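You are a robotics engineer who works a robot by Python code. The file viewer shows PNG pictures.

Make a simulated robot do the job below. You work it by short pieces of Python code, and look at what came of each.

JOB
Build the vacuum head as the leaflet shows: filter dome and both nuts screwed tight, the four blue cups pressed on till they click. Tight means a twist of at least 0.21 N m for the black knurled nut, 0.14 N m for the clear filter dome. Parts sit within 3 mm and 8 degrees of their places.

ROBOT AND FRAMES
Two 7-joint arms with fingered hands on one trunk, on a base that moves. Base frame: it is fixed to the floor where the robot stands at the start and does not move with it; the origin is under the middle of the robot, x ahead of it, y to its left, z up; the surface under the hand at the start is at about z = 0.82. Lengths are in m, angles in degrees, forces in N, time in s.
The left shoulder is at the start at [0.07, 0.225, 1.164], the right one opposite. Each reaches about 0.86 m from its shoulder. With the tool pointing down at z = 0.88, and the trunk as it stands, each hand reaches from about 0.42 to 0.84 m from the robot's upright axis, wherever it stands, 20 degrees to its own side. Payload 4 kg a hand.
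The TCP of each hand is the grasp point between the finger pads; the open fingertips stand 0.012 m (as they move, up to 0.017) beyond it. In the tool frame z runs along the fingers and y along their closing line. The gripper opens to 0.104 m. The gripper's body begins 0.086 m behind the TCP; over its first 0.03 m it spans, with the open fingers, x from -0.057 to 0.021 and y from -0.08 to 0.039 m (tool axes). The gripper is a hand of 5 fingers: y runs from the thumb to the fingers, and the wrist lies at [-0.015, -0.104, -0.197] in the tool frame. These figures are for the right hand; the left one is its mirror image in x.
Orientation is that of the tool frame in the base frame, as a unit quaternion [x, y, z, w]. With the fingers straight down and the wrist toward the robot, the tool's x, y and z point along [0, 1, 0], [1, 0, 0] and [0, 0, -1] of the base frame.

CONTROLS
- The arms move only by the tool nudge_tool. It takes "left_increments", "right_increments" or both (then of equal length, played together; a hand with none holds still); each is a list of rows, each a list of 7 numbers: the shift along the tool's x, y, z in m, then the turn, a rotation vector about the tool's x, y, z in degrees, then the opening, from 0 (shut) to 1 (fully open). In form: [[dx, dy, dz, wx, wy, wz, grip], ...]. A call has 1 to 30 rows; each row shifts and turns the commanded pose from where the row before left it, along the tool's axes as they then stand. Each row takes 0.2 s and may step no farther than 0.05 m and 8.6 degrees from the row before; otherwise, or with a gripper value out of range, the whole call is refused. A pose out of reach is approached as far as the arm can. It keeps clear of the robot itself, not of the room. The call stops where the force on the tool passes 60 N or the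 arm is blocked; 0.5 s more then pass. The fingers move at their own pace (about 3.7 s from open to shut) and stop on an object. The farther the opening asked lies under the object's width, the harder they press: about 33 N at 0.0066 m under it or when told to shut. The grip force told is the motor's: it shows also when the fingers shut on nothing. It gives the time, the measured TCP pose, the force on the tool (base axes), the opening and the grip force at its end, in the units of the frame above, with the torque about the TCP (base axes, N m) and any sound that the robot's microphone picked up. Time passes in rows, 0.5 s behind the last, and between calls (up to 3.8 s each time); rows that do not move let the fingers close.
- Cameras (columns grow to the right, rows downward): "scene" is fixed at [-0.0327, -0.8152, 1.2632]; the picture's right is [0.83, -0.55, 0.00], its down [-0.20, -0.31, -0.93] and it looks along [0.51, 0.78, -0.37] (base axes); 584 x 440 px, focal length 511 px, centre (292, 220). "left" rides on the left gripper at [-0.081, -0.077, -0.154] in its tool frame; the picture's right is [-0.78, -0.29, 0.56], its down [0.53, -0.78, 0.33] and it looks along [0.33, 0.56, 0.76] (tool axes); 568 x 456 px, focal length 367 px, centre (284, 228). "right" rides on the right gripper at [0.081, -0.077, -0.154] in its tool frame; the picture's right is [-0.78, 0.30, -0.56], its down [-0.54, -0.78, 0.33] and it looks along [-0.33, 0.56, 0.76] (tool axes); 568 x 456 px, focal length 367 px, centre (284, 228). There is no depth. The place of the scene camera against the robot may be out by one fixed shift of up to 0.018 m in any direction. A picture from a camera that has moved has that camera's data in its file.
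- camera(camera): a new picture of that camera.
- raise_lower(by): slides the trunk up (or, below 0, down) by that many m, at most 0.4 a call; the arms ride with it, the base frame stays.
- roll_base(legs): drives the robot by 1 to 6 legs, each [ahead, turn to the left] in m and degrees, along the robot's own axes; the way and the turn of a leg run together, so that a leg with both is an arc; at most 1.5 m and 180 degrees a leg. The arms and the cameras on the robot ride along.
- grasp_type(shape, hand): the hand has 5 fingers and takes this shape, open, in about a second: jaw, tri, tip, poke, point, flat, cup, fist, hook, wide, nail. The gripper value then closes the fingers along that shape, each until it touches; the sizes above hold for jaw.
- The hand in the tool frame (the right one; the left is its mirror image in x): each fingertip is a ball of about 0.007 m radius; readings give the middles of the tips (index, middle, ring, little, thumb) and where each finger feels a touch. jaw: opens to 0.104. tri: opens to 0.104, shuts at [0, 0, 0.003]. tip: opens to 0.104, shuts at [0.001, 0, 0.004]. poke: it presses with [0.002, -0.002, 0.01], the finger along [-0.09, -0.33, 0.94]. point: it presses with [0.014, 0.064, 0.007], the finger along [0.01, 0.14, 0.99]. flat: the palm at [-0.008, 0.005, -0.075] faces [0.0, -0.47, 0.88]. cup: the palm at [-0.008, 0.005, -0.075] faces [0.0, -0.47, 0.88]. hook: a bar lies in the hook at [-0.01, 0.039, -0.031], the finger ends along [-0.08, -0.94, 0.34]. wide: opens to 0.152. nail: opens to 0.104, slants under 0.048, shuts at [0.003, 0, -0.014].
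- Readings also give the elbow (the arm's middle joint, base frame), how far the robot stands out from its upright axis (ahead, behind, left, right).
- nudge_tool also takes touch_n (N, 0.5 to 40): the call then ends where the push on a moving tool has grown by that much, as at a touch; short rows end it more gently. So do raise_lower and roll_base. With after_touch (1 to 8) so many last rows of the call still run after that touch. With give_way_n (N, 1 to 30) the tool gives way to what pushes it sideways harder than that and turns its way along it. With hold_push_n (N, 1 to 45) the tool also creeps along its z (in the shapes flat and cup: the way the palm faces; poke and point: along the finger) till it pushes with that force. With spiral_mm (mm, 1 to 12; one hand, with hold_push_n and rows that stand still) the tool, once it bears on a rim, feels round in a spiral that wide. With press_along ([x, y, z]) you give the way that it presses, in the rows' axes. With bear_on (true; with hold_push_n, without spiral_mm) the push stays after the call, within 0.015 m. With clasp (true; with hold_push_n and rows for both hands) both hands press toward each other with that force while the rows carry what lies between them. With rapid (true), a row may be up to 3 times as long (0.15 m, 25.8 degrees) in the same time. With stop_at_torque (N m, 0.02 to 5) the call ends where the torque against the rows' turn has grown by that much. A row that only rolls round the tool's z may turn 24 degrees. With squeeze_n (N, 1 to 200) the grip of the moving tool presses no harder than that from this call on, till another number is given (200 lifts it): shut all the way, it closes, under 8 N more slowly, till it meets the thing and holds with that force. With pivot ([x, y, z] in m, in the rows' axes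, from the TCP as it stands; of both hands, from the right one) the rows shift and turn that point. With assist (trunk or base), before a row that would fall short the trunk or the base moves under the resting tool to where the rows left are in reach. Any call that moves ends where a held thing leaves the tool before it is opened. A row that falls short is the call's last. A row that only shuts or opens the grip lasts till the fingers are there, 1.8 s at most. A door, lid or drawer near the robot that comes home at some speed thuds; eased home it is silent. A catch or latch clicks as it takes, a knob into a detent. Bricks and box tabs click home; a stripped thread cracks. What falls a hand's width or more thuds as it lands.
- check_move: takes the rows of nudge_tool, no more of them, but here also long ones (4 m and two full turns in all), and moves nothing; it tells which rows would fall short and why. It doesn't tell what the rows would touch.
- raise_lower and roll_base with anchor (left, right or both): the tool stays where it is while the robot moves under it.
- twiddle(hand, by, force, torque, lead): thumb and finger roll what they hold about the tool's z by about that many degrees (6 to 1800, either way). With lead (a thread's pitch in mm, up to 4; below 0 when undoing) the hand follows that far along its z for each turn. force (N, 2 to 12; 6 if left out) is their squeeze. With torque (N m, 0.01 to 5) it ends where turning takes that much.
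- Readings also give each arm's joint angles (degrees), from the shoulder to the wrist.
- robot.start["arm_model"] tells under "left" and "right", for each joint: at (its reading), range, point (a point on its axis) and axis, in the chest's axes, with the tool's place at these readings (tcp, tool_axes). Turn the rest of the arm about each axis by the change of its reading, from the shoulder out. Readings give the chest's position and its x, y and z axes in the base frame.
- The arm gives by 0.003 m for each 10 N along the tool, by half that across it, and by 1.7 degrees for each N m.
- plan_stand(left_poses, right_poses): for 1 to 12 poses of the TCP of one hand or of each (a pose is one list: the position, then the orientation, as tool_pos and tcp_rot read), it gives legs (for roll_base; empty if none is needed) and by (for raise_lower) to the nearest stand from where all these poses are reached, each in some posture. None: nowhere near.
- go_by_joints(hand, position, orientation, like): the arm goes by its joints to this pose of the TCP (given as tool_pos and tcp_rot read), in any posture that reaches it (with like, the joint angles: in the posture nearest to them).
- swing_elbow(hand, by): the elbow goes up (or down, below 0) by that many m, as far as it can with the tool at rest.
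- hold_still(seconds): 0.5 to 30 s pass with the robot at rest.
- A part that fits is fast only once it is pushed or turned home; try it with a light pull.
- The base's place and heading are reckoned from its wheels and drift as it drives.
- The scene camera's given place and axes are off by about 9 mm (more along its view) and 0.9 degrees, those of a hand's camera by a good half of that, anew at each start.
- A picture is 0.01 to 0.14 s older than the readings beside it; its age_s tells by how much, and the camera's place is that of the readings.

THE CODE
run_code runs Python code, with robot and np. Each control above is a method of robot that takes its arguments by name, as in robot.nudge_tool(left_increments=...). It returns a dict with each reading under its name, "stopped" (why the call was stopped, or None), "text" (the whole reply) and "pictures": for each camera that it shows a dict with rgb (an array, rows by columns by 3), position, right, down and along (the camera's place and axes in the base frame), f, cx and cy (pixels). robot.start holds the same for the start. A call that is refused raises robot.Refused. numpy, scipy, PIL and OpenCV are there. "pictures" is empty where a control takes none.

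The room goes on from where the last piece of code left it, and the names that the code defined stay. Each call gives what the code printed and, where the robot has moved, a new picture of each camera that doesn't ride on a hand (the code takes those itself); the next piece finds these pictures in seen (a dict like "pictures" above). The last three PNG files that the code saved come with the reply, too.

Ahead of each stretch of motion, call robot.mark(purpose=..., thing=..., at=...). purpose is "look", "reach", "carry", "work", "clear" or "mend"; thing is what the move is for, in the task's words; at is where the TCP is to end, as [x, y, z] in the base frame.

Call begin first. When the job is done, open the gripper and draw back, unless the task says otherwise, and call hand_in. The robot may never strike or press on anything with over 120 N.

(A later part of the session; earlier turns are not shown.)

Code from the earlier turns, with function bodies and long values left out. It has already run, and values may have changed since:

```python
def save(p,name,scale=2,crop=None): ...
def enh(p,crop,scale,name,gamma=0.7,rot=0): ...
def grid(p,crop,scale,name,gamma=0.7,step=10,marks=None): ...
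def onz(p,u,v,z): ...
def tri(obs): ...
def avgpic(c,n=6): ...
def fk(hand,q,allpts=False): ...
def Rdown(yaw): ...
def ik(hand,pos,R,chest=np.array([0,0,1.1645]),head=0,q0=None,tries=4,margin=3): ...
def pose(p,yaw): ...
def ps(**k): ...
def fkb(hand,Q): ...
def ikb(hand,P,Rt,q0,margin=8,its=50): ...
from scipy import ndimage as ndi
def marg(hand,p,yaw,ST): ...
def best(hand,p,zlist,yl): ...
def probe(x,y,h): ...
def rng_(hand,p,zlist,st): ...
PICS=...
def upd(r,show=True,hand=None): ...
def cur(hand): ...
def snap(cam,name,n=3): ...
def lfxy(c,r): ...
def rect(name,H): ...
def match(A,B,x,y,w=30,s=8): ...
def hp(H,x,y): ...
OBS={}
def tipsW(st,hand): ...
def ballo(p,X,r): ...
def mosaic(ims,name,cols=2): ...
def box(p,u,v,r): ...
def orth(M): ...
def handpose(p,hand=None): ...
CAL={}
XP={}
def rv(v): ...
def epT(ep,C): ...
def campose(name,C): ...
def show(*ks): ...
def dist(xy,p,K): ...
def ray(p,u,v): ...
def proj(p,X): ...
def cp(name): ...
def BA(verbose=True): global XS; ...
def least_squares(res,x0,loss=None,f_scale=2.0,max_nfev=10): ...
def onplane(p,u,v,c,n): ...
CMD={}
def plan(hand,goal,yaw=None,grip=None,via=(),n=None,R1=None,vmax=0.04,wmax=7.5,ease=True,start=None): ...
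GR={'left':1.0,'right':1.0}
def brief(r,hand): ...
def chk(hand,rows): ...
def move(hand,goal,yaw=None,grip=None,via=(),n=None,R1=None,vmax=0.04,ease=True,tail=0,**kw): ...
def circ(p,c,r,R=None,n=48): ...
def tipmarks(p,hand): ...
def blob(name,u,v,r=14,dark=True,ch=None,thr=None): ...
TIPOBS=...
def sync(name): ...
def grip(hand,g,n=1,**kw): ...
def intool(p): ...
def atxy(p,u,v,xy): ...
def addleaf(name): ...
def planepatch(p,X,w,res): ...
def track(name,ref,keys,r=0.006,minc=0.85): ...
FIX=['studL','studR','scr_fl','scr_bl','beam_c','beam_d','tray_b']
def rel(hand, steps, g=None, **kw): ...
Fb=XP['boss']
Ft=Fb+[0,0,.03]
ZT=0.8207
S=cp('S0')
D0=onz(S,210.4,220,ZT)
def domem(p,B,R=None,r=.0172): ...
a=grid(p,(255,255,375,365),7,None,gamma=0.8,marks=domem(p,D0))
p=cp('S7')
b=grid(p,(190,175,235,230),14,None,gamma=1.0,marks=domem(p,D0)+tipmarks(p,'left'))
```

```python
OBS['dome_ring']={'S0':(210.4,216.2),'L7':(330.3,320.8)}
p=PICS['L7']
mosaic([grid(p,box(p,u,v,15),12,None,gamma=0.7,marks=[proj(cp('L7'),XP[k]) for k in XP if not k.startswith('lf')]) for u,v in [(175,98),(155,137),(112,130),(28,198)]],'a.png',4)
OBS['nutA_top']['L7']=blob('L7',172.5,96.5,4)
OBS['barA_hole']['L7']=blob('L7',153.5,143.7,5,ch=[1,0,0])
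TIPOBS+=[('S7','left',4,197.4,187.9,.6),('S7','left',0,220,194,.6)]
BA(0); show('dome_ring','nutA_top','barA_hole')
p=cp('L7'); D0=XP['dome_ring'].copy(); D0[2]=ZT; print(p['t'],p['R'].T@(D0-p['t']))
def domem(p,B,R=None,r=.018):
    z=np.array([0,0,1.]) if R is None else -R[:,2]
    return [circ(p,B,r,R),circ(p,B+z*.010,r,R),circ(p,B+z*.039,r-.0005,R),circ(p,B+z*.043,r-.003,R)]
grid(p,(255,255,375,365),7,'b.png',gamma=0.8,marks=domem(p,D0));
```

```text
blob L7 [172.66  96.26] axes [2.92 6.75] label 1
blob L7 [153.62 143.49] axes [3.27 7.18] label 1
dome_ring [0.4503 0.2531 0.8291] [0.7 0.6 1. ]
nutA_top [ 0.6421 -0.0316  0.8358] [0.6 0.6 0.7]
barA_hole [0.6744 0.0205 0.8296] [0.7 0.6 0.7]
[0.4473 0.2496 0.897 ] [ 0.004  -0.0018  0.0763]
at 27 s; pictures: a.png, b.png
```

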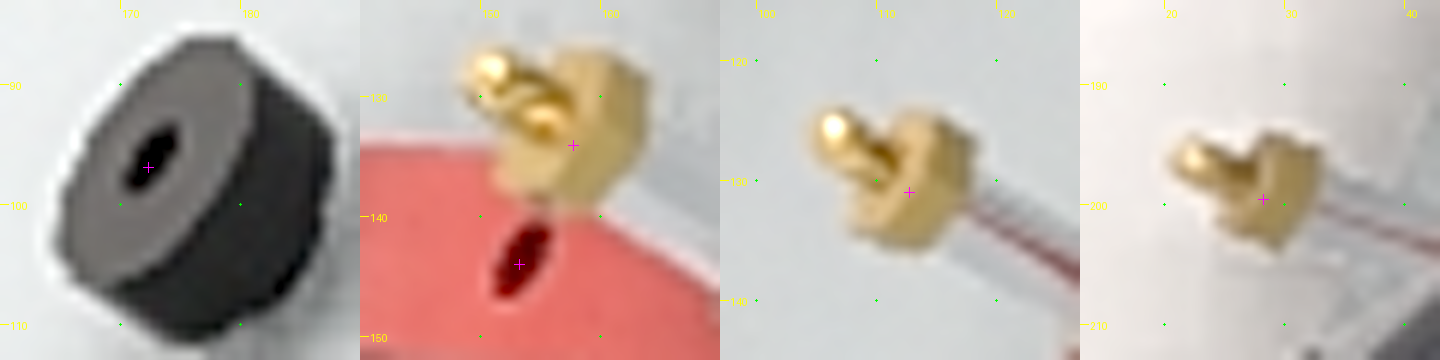

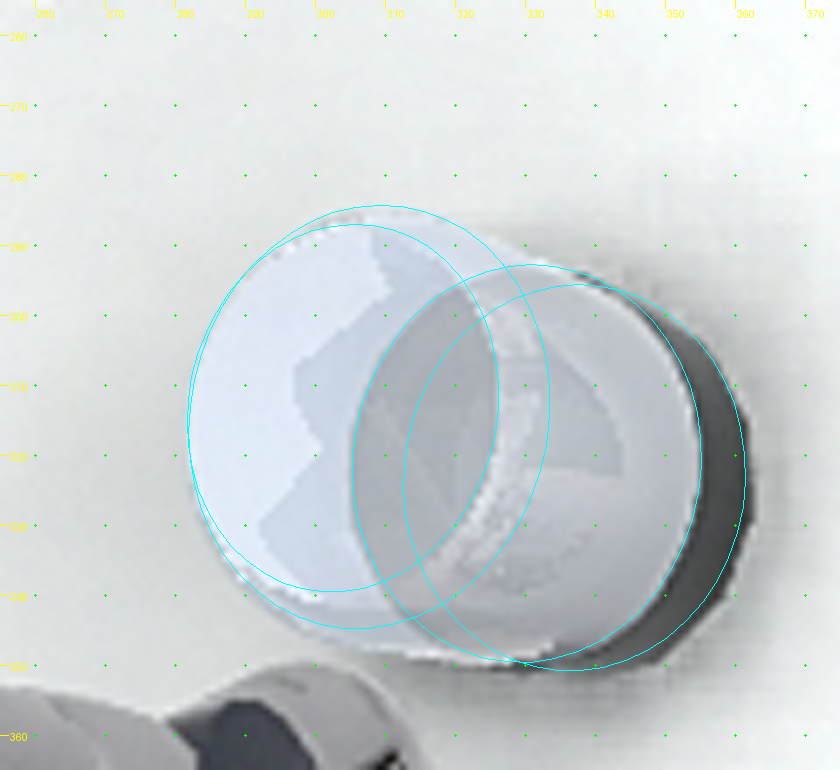

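```python
ZT=0.8213; D0=np.array([0.4500,0.2533,ZT])
sync('L7')
g=D0+[0,0,0.0305]-Rdown(-70)@[-0.0003,-0.001,0]
move('left',g,-70,vmax=0.014)
snap('left','L8'); track('L8','L7',['nutA_top','barA_hole'],r=0.008); BA(0)
p=cp('L8'); print(p['t'],p['R'].T@(D0-p['t']))
grid(p,(230,235,350,355),7,'b.png',gamma=0.8,marks=domem(p,D0));
```

```text
cmd - est (mm) [ 1.1  0.  -2. ] rot [-0.4  -0.1  -0.05]
t=28.4 left pos [0.4506 0.2537 0.8523] yaw -70.0 zax [ 0.001 -0.006 -1.   ] F [-0.1, -0.5, 0.0] T [-0.02, 0.01, -0.02] w 0.0572 gf 0.0
   tips [-0.0001, 0.0349, 0.0035] [-0.0009, -0.037, 0.0028] q [57.2, 117.1, -94.6, 122.2, 129.4, -29.4, -70.4] chest z 1.1644
    left joints allow a turn about the tool's z of: [170.0, -60.0]
   off goal (mm) [-0.   1.2  0.5]
tracked [('nutA_top', 0.98, [2.4, -2.9]), ('barA_hole', 0.92, [3.0, -2.1])]
[0.4507 0.254  0.8527] [-0.0009  0.0002  0.0314]
at 28 s; pictures: scene, b.png
```

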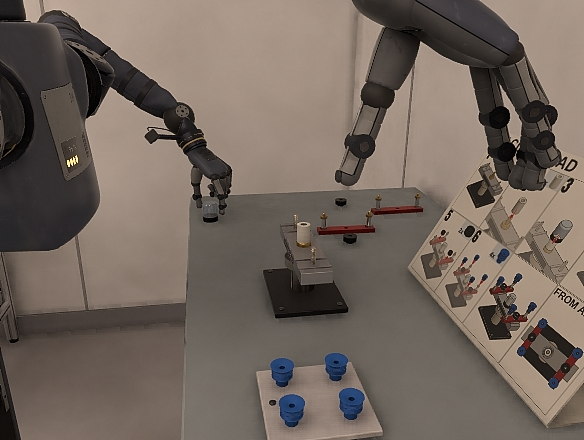

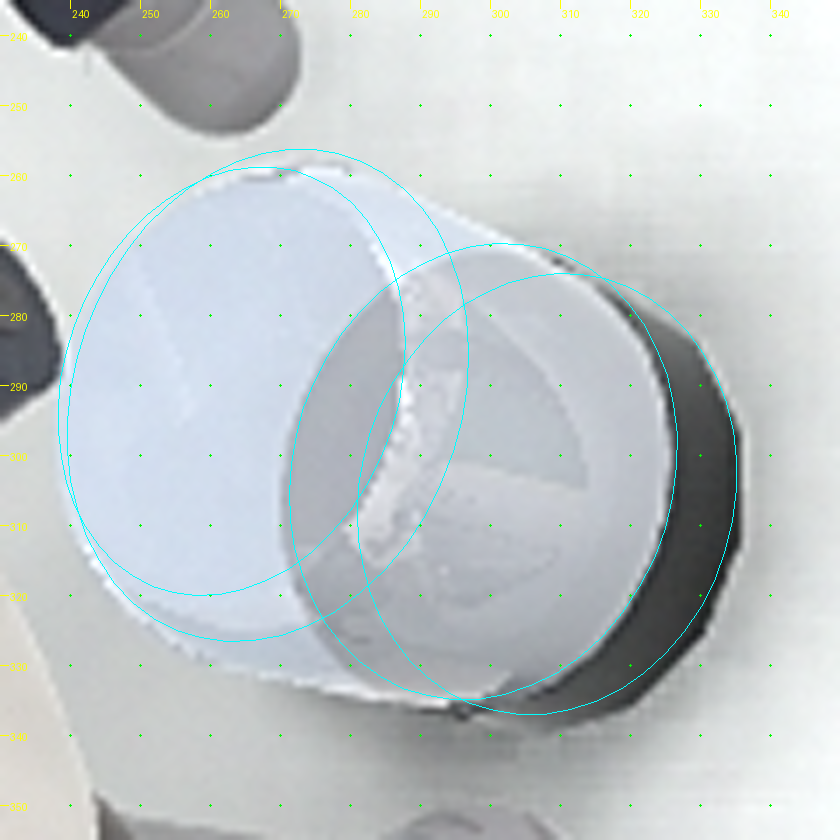

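```python
grip('left',0,1,squeeze_n=10)
snap('left','L9');snap('scene','S9'); CAL[('n','L9')]=CAL[('n','L8')]; PICS['L9']['hp']=PICS['L8']['hp']
p=cp('L9'); q=intool(p); offD=np.array([-0.0009,-0.001,0.0312])
a=grid(q,(230,235,350,355),7,None,gamma=0.8,marks=domem(q,offD,np.eye(3)))
p=cp('S9'); b=grid(p,(190,180,235,235),14,None,gamma=1.0,marks=domem(p,D0))
mosaic([a,b],'b.png')
sync('L9')
g=XP['spigot'].copy(); g[2]=0.946+0.031+0.02; g-=Rdown(-60)@[offD[0],offD[1],0]
rows,_=plan('left',g,-60,0,via=[[0.452,0.254,0.94],[0.52,0.0,1.01]])
print(len(rows),chk('left',rows+[[0,0,0.045,0,0,0,0]]).split('\n')[0])
```

```text
t=30.3 left pos [0.4507 0.2537 0.8523] yaw -70.0 zax [ 0.001 -0.006 -1.   ] F [-0.6, -0.5, -0.7] T [0.02, 0.0, -0.01] w 0.0302 gf 9.9
   tips [-0.0003, 0.0198, 0.0039] [0.0, -0.0251, 0.0029] q [57.2, 117.1, -94.6, 122.3, 129.3, -29.3, -70.4] chest z 1.1644
    left_mean force: [-0.15, -0.03, 0.03]
    left_touch: [[-0.0001, 0.0152, 0.0044], -, -, -, [-0.0005, -0.0197, 0.0029]]
    right_mean force: [-0.23, 0.13, 0.15]
    left joints allow a turn about the tool's z of: [170.0, -60.0]
cmd - est (mm) [-0.1 -1.5 -0.9] rot [0.28 0.05 0.03]
15 every row is in reach
at 30 s; pictures: scene, b.png
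```

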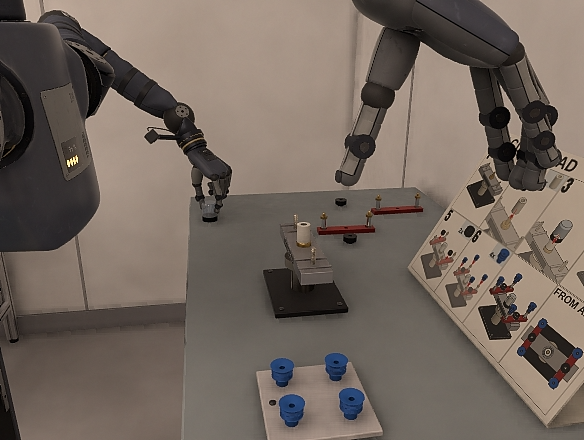

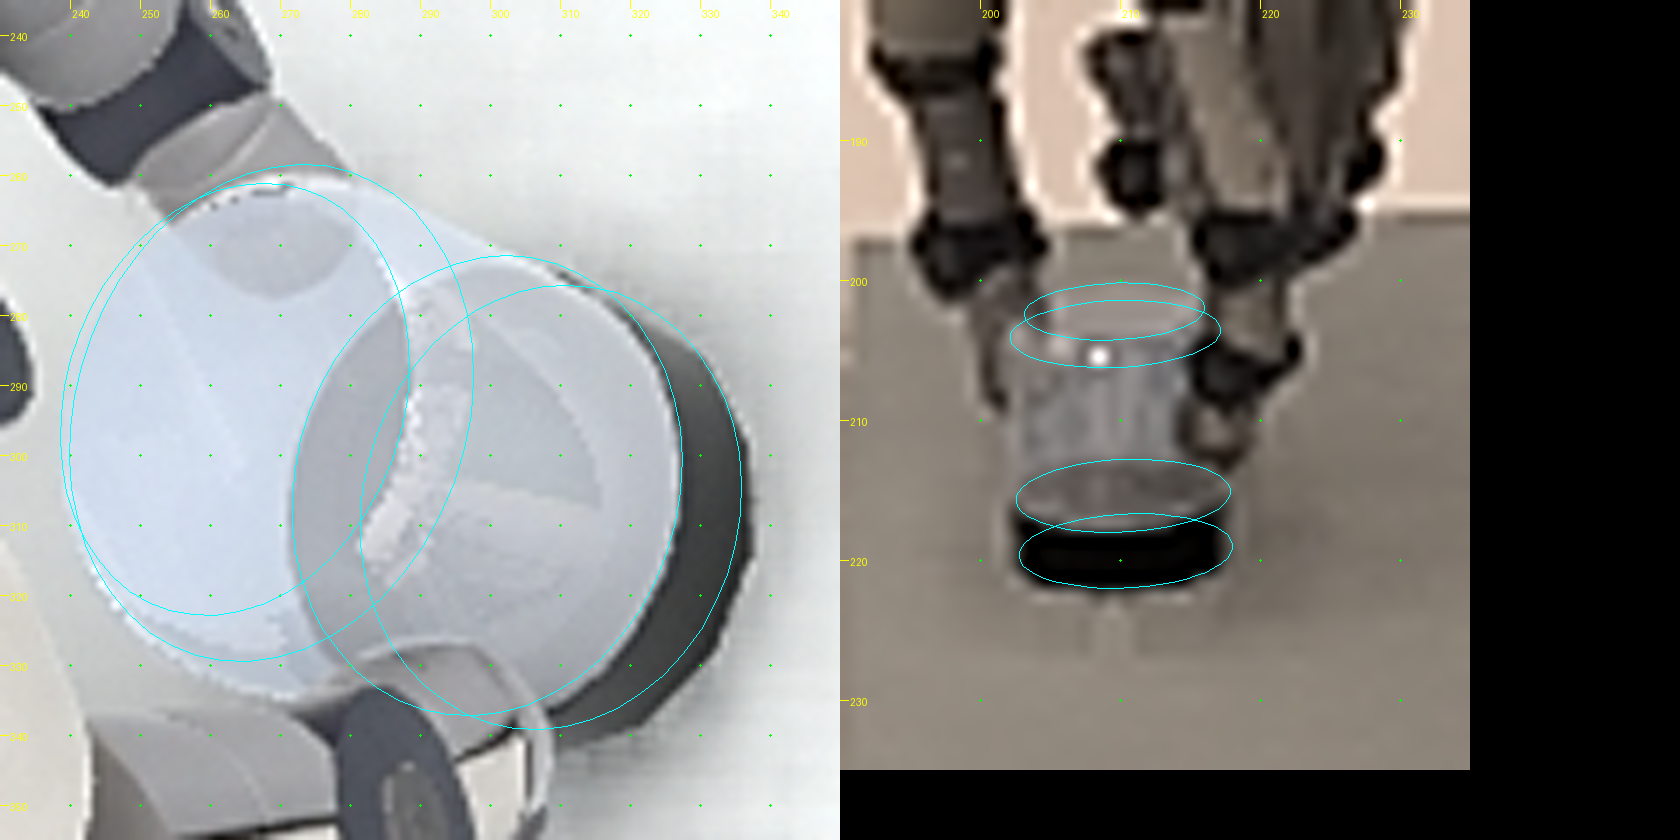

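```python
offD=np.array([-0.0008,-0.0021,0.0318])
g=XP['spigot'].copy(); g[2]=0.946+0.007; g-=Rdown(-60)@offD
robot.mark(purpose='carry',thing='clear filter dome',at=[float(g[0]),float(g[1]),0.945])
move('left',g,-60,0,via=[[0.452,0.254,0.94],[0.52,0.05,1.01],[g[0],g[1],1.02]])
snap('left','L10');snap('scene','S10'); addleaf('L10'); track('L10','L4',FIX+['nutA_top','barA_hole']); BA(1)
p=cp('L10'); save(p,'a.png',1.5); B=p['t']+p['R']@offD; print('est',p['t'],'to spigot',XP['spigot']-B)
a=grid(p,(230,235,370,355),7,None,gamma=0.8,marks=domem(p,B,p['R'])+[circ(p,XP['boss']-[0,0,.006],.0125)])
R=p['R'];p=cp('S10'); b=grid(p,(280,185,330,255),12,None,gamma=1.0,marks=domem(p,B,R))
mosaic([a,b],'b.png')
```

```text
t=34.2 left pos [ 0.4307 -0.1592  0.9825] yaw -59.9 zax [ 0.004  0.007 -1.   ] F [-0.2, 0.5, 0.3] T [-0.01, -0.01, 0.0] w 0.0298 gf 9.8
   tips [-0.0003, 0.0198, 0.0039] [-0.0022, -0.0252, 0.0024] q [57.2, 33.3, -50.1, 128.0, 50.9, -95.5, 41.1] chest z 1.1649
    left_touch: [[-0.0002, 0.0151, 0.0039], -, -, -, [-0.0024, -0.0185, 0.002]]
    left joints allow a turn about the tool's z of: [220.0, -120.0]
   off goal (mm) [-1.1 -0.9 -2.3]
L10 leaflet matches 30
tracked [('studL', 0.88, [-0.9, -0.0]), ('scr_fl', 0.97, [-0.7, -0.6]), ('beam_c', 0.96, [-0.5, -0.5]), ('beam_d', 0.89, [-0.2, -0.6]), ('tray_b', 0.98, [-0.2, -0.4]), ('nutA_top', 0.98, [-1.0, 0.2])]
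L1 rms 0.13 [('plate_fr', [0.1, 1.0])]
 tip R1 right 4 [ 4.5 -1.9]
cost 45.29655064666388
scene [  0.9  16.4 -10.8   5.6 -17.4  -9.8] +- [0.9 0.7 0.7 0.8 1.1 0.8]
left [-3.9 -1.6  2.4 -1.6 -2.9 -8.8] +- [0.5 0.4 0.5 1.2 1.2 1.1]
right [-0.9  6.2  0.3  4.8 -9.9  0.8] +- [0.6 0.6 0.5 1.7 1.4 1.7]
('K', 'scene') [ 0. -0.  0. -0.] +- [0. 0. 0. 0.]
('K', 'left') [-0.  0. -0.  0.] +- [0. 0. 0. 0.]
('K', 'right') [ 0.  0.  0. -0.] +- [0. 0. 0. 0.]
('ep', 0) [-0.4  0.6 -3.9] +- [0.6 1.  1.4]
est [ 0.4311 -0.1587  0.9827] to spigot [ 0.0004  0.0002 -0.0134]
at 34 s; pictures: scene, a.png, b.png
```

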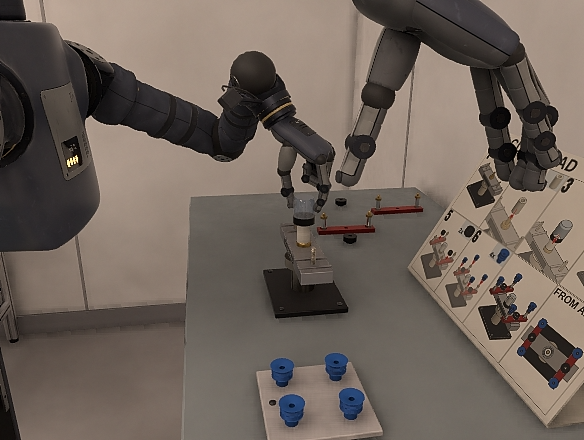

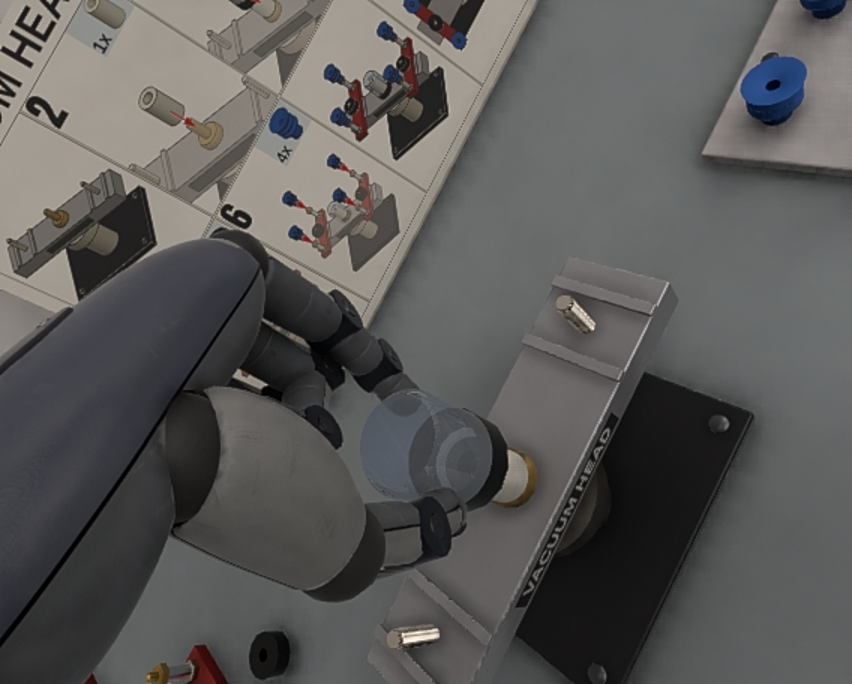

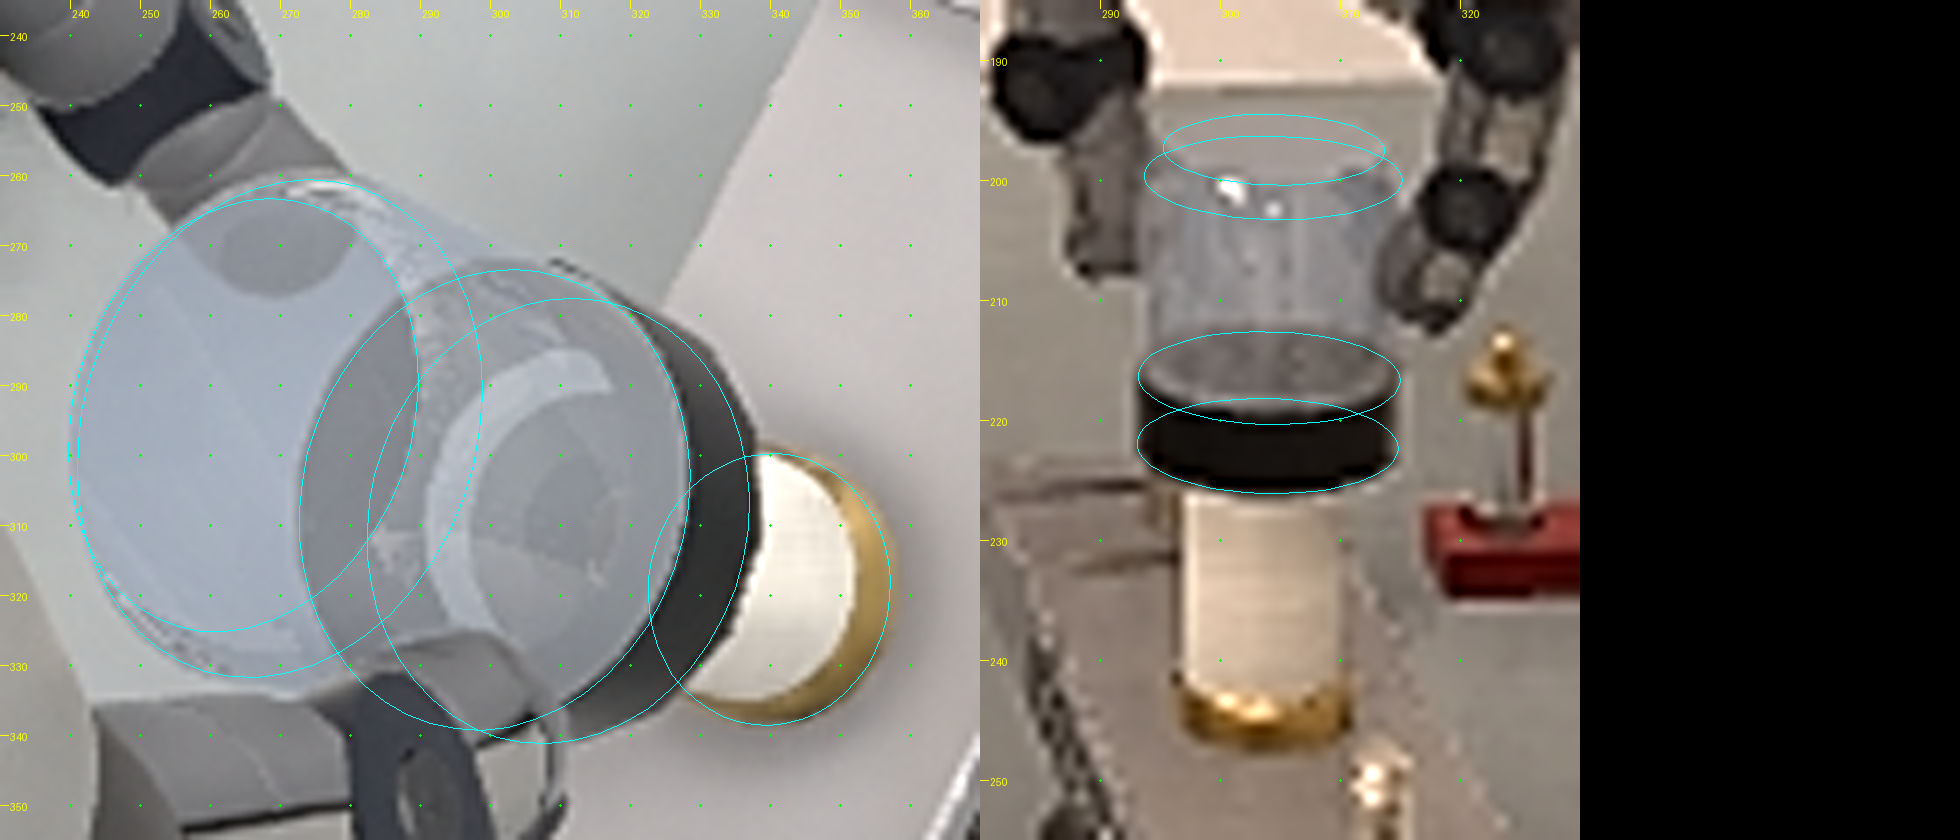

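```python
sync('L10')
rel('left',[[0.0006,0.0004,-0.002]]+[[0,0,-0.0025]]*2+[[0,0,-0.0045]]*5+[[0,0,-0.0015]]*9,touch_n=3)
def viewdome(n,zb=0.916):
    snap('left',f'L{n}');snap('scene',f'S{n}'); addleaf(f'L{n}'); track(f'L{n}','L10',FIX); BA(0)
    p=cp(f'L{n}'); B=XP['boss'].copy(); B[2]=zb; print('est',p['t'],'axis in tool',p['R'].T@(B-p['t']))
    a=grid(p,(230,235,370,355),6,None,gamma=0.8,marks=domem(p,B)[:2])
    p=cp(f'S{n}'); b=grid(p,(280,200,330,260),12,None,gamma=1.0,marks=domem(p,B)[:2])
    mosaic([a,b],'b.png')
viewdome(11)
```

```text
cmd - est (mm) [0.7 0.5 2.1] rot [-0.34  0.26 -0.01]
t=37.7 left pos [ 0.4324 -0.1592  0.9469] yaw -59.9 zax [ 0.003  0.003 -1.   ] F [-0.7, 1.4, 0.0] T [-0.04, 0.07, -0.01] w 0.0308 gf 10.5
   tips [-0.0002, 0.0189, 0.0034] [-0.0003, -0.0247, 0.0025] q [52.5, 34.7, -52.6, 127.8, 46.0, -91.1, 40.1] chest z 1.1649
    left_touch: [[-0.0006, 0.0151, 0.0038], -, -, -, [0.0001, -0.0204, 0.0035]]
    left joints allow a turn about the tool's z of: [220.0, -110.0]
    stopped in row 15 (left hand): the force on the tool changed by as much as was asked; the commanded pose now lies on the row's line, as far along as the tool got
   STOPPED: stopped in row 15 (left hand): the force on the tool changed by as much as was asked; the commanded pose now lies on the row's line, as far along as the tool got
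L11 leaflet matches 22
tracked [('scr_fl', 0.98, [0.3, 0.1]), ('beam_c', 0.97, [0.4, 0.3]), ('beam_d', 0.87, [0.6, 0.1]), ('tray_b', 0.99, [0.2, -0.2])]
est [ 0.4318 -0.1588  0.9468] axis in tool [-0.0008 -0.0025  0.0308]
at 38 s; pictures: scene, b.png
```

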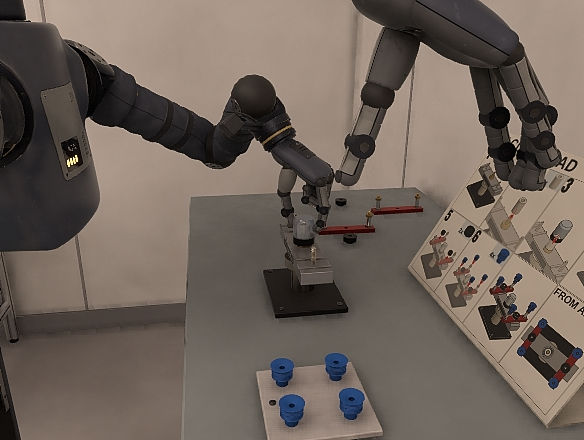

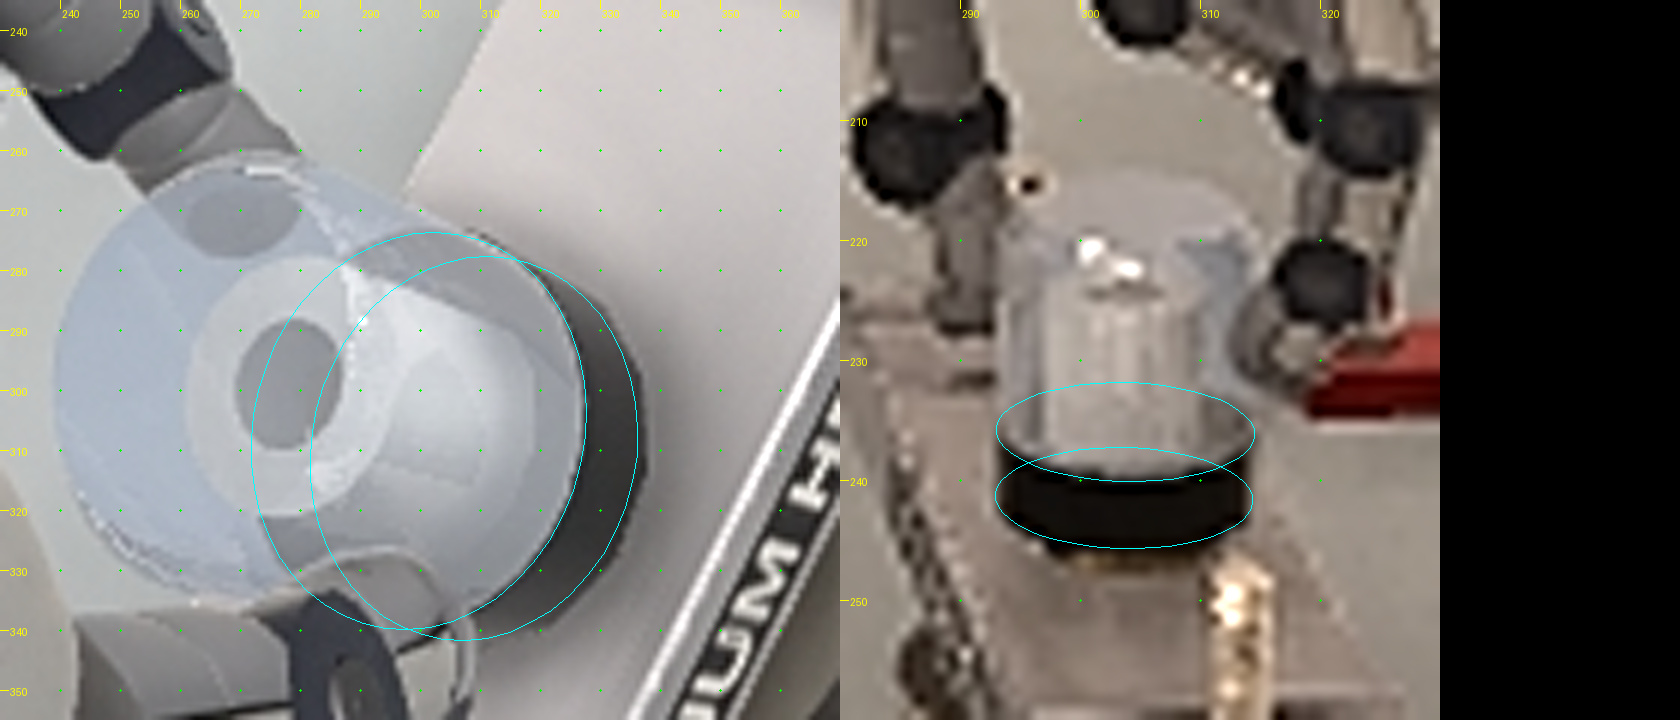

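```python
robot.mark(purpose='work',thing='clear filter dome',at=[0.432,-0.159,0.942])
def tw(hand,**k):
    r=robot.twiddle(hand=hand,**k); upd(r,False); CMD[hand]=None; brief(r,hand); return r
tw('left',by=360,force=7,torque=0.19,lead=2)
viewdome(12,0.9135)
```

```text
t=62.1 left pos [ 0.4309 -0.1595  0.9446] yaw -59.9 zax [ 0.003  0.005 -1.   ] F [-1.1, -0.4, 0.3] T [0.02, 0.01, -0.01] w 0.0391 gf 0.0
   tips [-0.0008, 0.0231, 0.004] [0.0, -0.0285, 0.0027] q [52.3, 34.7, -52.8, 127.8, 45.7, -90.9, 40.1] chest z 1.1649
    fingers rolled: 360.0
    strokes: 12
L12 leaflet matches 22
tracked [('scr_fl', 0.99, [-0.7, -0.3]), ('beam_c', 0.97, [-0.5, -0.3]), ('tray_b', 0.99, [-0.8, -0.7])]
est [ 0.4313 -0.159   0.9449] axis in tool [-0.0003 -0.0024  0.0314]
at 62 s; pictures: scene, b.png
```

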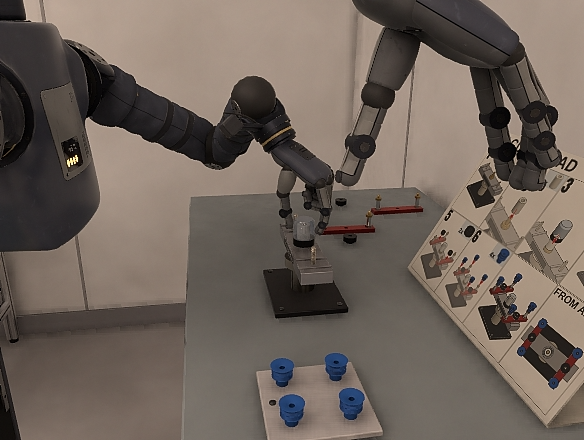

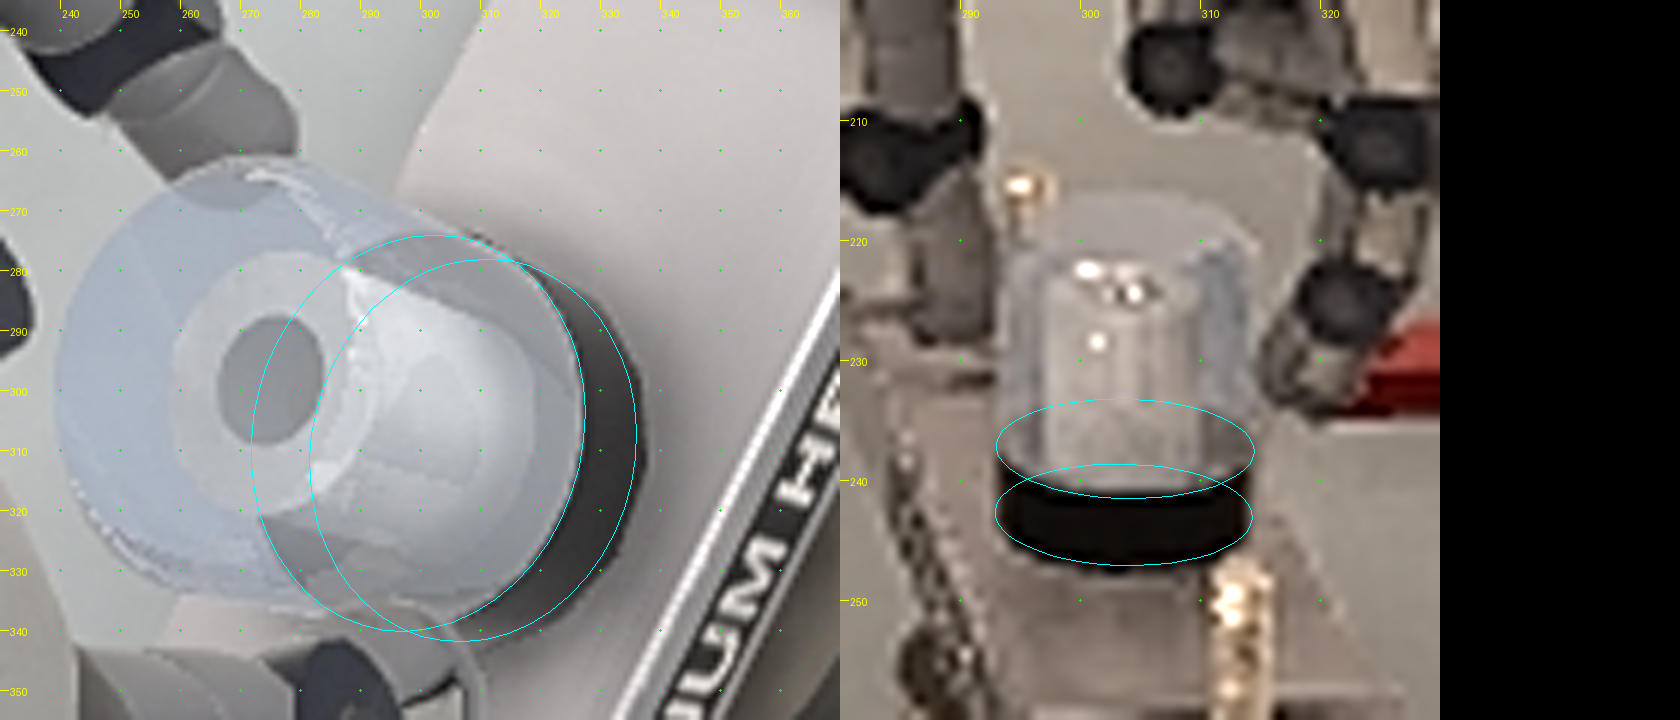

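```python
tw('left',by=720,force=9,torque=0.19,lead=2.5)
viewdome(13,0.910)
```

```text
t=106.6 left pos [ 0.43   -0.1581  0.9432] yaw -99.1 zax [ 0.01   0.005 -1.   ] F [-1.2, 1.1, -0.2] T [0.01, 0.02, -0.01] w 0.0388 gf 0.1
   tips [0.0006, 0.0252, 0.0042] [-0.0009, -0.0278, 0.003] q [54.0, 38.6, -50.5, 117.4, 73.8, -78.1, -5.5] chest z 1.1649
    left_mean force: [-0.27, 0.32, -0.24]
    right_mean force: [0.1, -0.14, -0.13]
    fingers rolled: 469.0
    strokes: 16
    stopped: the twist at the wrist rose to the torque asked for
   STOPPED: the twist at the wrist rose to the torque asked for
L13 leaflet matches 8
tracked [('scr_fl', 0.96, [0.1, 0.0]), ('beam_c', 0.92, [0.3, -0.1]), ('tray_b', 0.98, [-0.3, 0.3])]
est [ 0.4305 -0.1583  0.9438] axis in tool [-0.0013 -0.0009  0.0338]
at 107 s; pictures: scene, b.png
```

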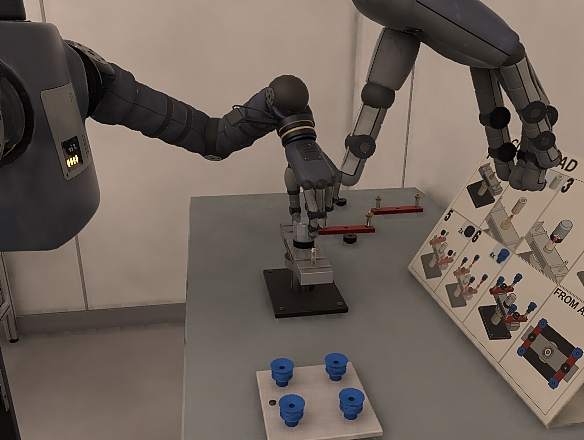

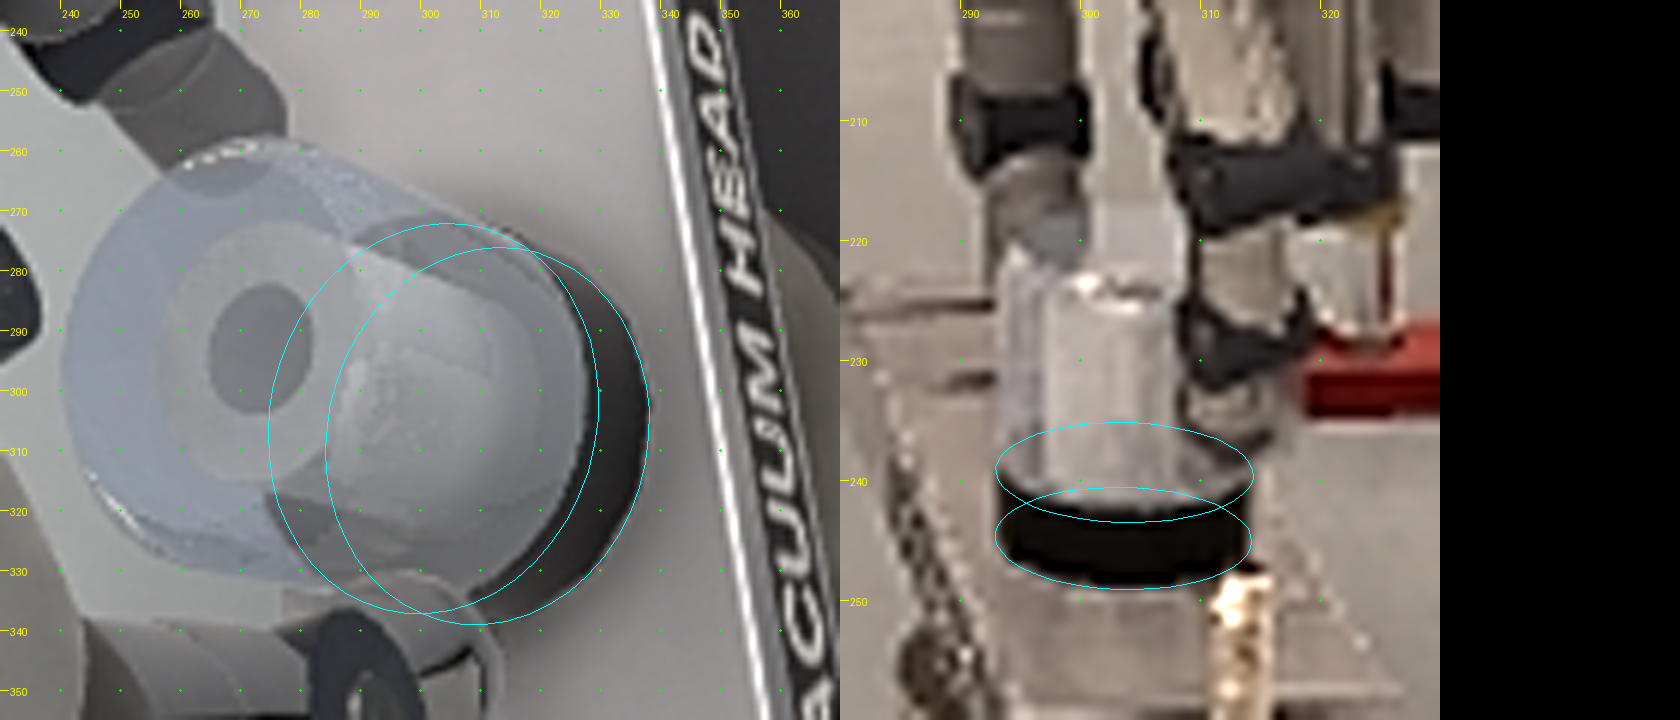

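```python
p=cp('L4')
tt=XP['studL']-XP['studR']; tt[2]=0; tt/=np.linalg.norm(tt); nn_=np.array([tt[1],-tt[0],0]); print('beam dir',np.degrees(np.arctan2(tt[1],tt[0])))
for z in [0.910,0.912,0.913]:
    print(z,[np.round([(onz(p,u,v,z)-XP['studR'])@a*1000 for a in (tt,nn_)],1) for u,v in [(395,195.5),(459.5,229.3),(373,225.5),(433.5,265),(369,230.5),(429.3,270)]])
def barpose(k):
    d=XP[k+'_hex2']-XP[k+'_hex1']; return XP[k+'_hole'].copy(),np.degrees(np.arctan2(d[1],d[0]))
H,ya=barpose('barA'); print(H,ya); Rb=Rdown(ya-90)
p=cp('L0'); print([np.round(Rb.T@(onz(p,u,v,H[2])-H)*1000,1) for u,v in [(436.3,346),(458.5,346),(448.5,238.6),(430,249)]])
robot.mark(purpose='reach',thing='near red bar',at=[float(H[0]),float(H[1]),0.832])
g=H-Rb@[0.003,-0.0015,0]; g[2]=0.875
sync('L13'); p0=CMD['left'][0]
kw=dict(via=[[p0[0],p0[1],1.03],[g[0]-0.02,g[1]-0.015,0.97]])
gf=lambda s:0.46 if s<0.3 else 0.37
rows,_=plan('left',g,ya-90,gf,**kw); t=chk('left',rows+[[0,0,0.044,0,0,0,0.37]]); print(t)
if t.startswith('every'):
    move('left',g,ya-90,gf,**kw); snap('left','L14');snap('scene','S14'); save(PICS['L14'],'a.png')
    grid(PICS['S14'],(300,160,400,250),9,'b.png')
```

```text
beam dir 65.93658999396679
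0.91 [array([-13.2,  25.7]), array([-13.2, -23.7]), array([12.6, 25.9]), array([ 13.5, -24. ]), array([17. , 26.2]), array([ 17.5, -23.7])]
0.912 [array([-12.8,  24.6]), array([-12.8, -24.4]), array([12.7, 24.8]), array([ 13.7, -24.7]), array([17.1, 25.1]), array([ 17.6, -24.4])]
0.913 [array([-12.6,  24.1]), array([-12.6, -24.8]), array([12.8, 24.3]), array([ 13.8, -25. ]), array([17.2, 24.5]), array([ 17.7, -24.8])]
[0.674  0.0203 0.8301] -25.90273932257878
[array([-65.4, -12. ,   0. ]), array([-64.5,  11.9,   0. ]), array([64.3, 10.9,  0. ]), array([ 53.1, -12. ,   0. ])]
cmd - est (mm) None rot None
every row is in reach
left fingertips at the last pose, as now bent (base frame): [[0.659, -0.002, 0.826], [0.679, 0.021, 0.88], [0.695, 0.016, 0.89], [0.707, 0.013, 0.896], [0.681, 0.047, 0.827]]
t=109.6 left pos [0.6702 0.0209 0.8736] yaw -115.7 zax [-0.01  0.   -1.  ] F [0.7, -0.1, 0.6] T [0.01, 0.03, 0.01] w 0.0403 gf 0.0
   tips [0.0006, 0.0252, 0.0042] [0.0, -0.0271, 0.0025] q [55.8, 44.3, -40.2, 60.7, 94.3, -92.5, -80.1] chest z 1.1643
    left joints allow a turn about the tool's z of: [90.0, -240.0]
   off goal (mm) [-0.5  0.7 -1.4]
at 110 s; pictures: scene, a.png, b.png
```

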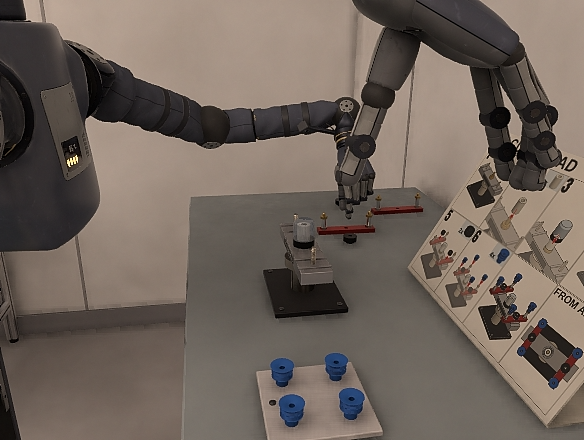

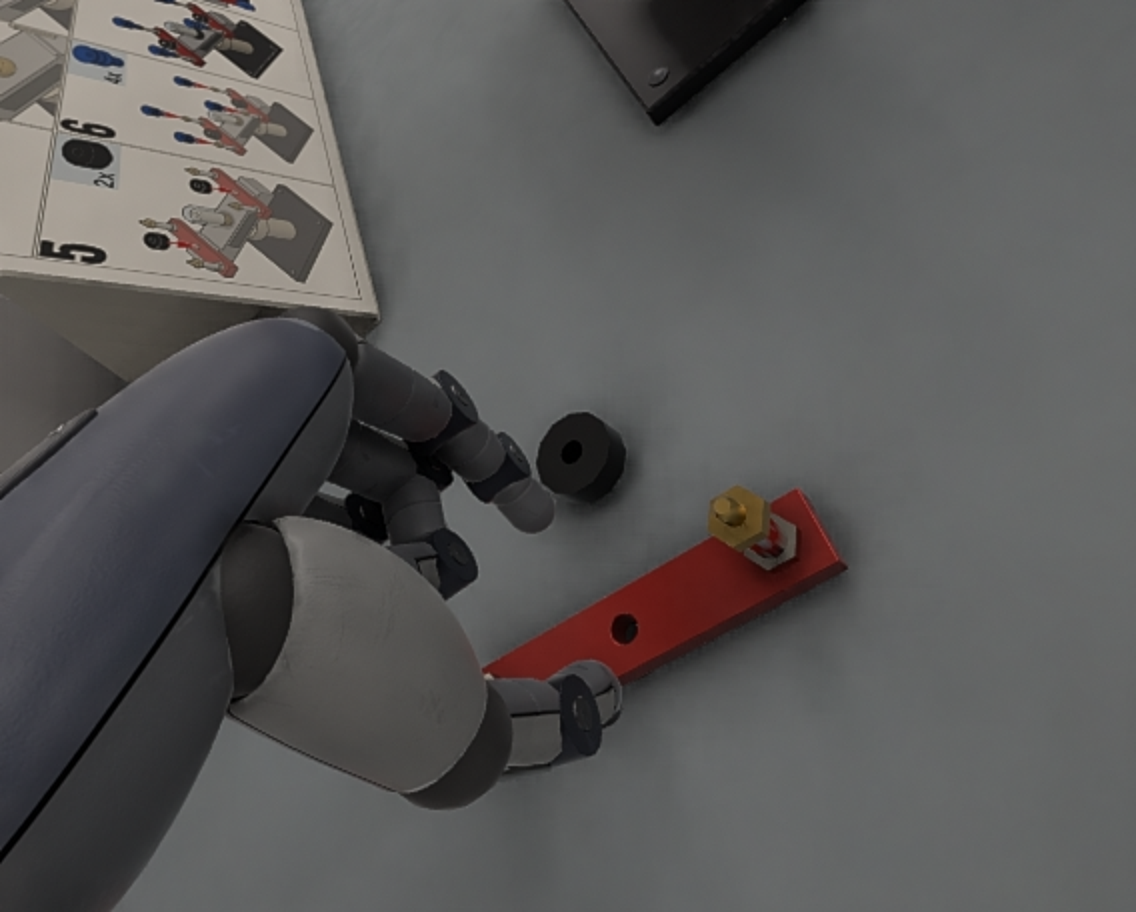

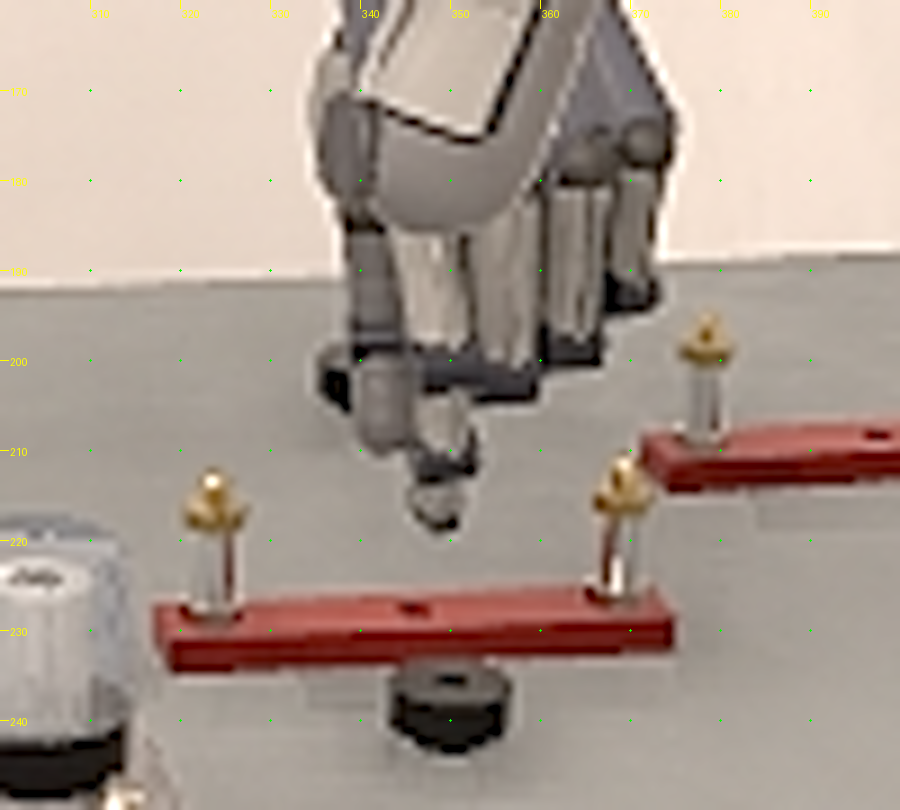

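```python
addleaf('L14')
OBS['barA_hole']['L14']=blob('L14',312.3,314.5,11,ch=[1,0,0]); OBS['nutA_top']['L14']=blob('L14',285.6,226,9)
BA(0); show('barA_hole','nutA_top')
def edges(p,P,N,ch,half=4,sign=-1):
    # P: 3D points, N: 3D outward directions; returns sub-pixel edge places, normals, strengths
    g=np.asarray(p['rgb']).astype(np.float32)@np.array(ch,np.float32)
    uv=proj(p,P); n=proj(p,P+N*1e-4)-uv; n/=np.linalg.norm(n,axis=1,keepdims=True)
    s=np.arange(-half,half+.01,0.1); Q=uv[:,None]+s[None,:,None]*n[:,None]
    v=ndi.map_coordinates(g,[Q[...,1]-.5,Q[...,0]-.5],order=3,mode='nearest'); d=ndi.gaussian_filter1d(v,5,axis=1,order=1,mode='nearest')*10
    d=np.abs(d) if sign==0 else d*sign; i=d.argmax(1)
    return Q[np.arange(len(P)),i],d.max(1)
def barm(p,H,R):
    # R: bar axes like the tool's (z down)
    c=np.array([[-.065,-.012,0],[.065,-.012,0],[.065,.012,0],[-.065,.012,0],[-.065,-.012,0]])
    return [proj(p,H+c@R.T),proj(p,H+(c[:2]+[0,0,.008])@R.T),circ(p,H,.0046,R)]+[circ(p,H+R@[s*.052,0,z],r,R) for s in (-1,1) for z,r in [(-.029,.008),(-.038,.003)]]
p=cp('L14'); H=XP['barA_hole'].copy()
xs_=np.linspace(-0.03,0.045,30); P=H+np.c_[xs_,np.full(30,.012),np.zeros(30)]@Rb.T
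uv,sg=edges(p,P,Rb[:,1][None],[0,1,0],sign=1)
E=np.array([Rb.T@(onz(p,*x,H[2])-H) for x in uv]); k=np.polyfit(E[:,0],E[:,1],1); print('edge slope deg',np.degrees(k[0]),'offset',k[1])
ya2=ya-np.degrees(k[0]); Rb=Rdown(ya2-90); print(ya2,p['R'].T@(H-p['t']))
grid(p,(230,195,440,360),6,'a.png',marks=barm(p,H,Rb)+[circ(p,XP['nutA_top'],.014)]);
```

```text
L14 leaflet matches 23
blob L14 [312.39 314.42] axes [13.05 14.99] label 1
blob L14 [285.92 226.12] axes [ 9.4  12.45] label 1
barA_hole [0.6742 0.0209 0.8299] [0.4 0.4 0.5]
nutA_top [ 0.6418 -0.0313  0.8361] [0.4 0.4 0.5]
edge slope deg -0.20695065345962055 offset 0.011663015235713402
-25.695788669119157 [ 0.0037 -0.0016  0.0436]
at 110 s; pictures: a.png
```

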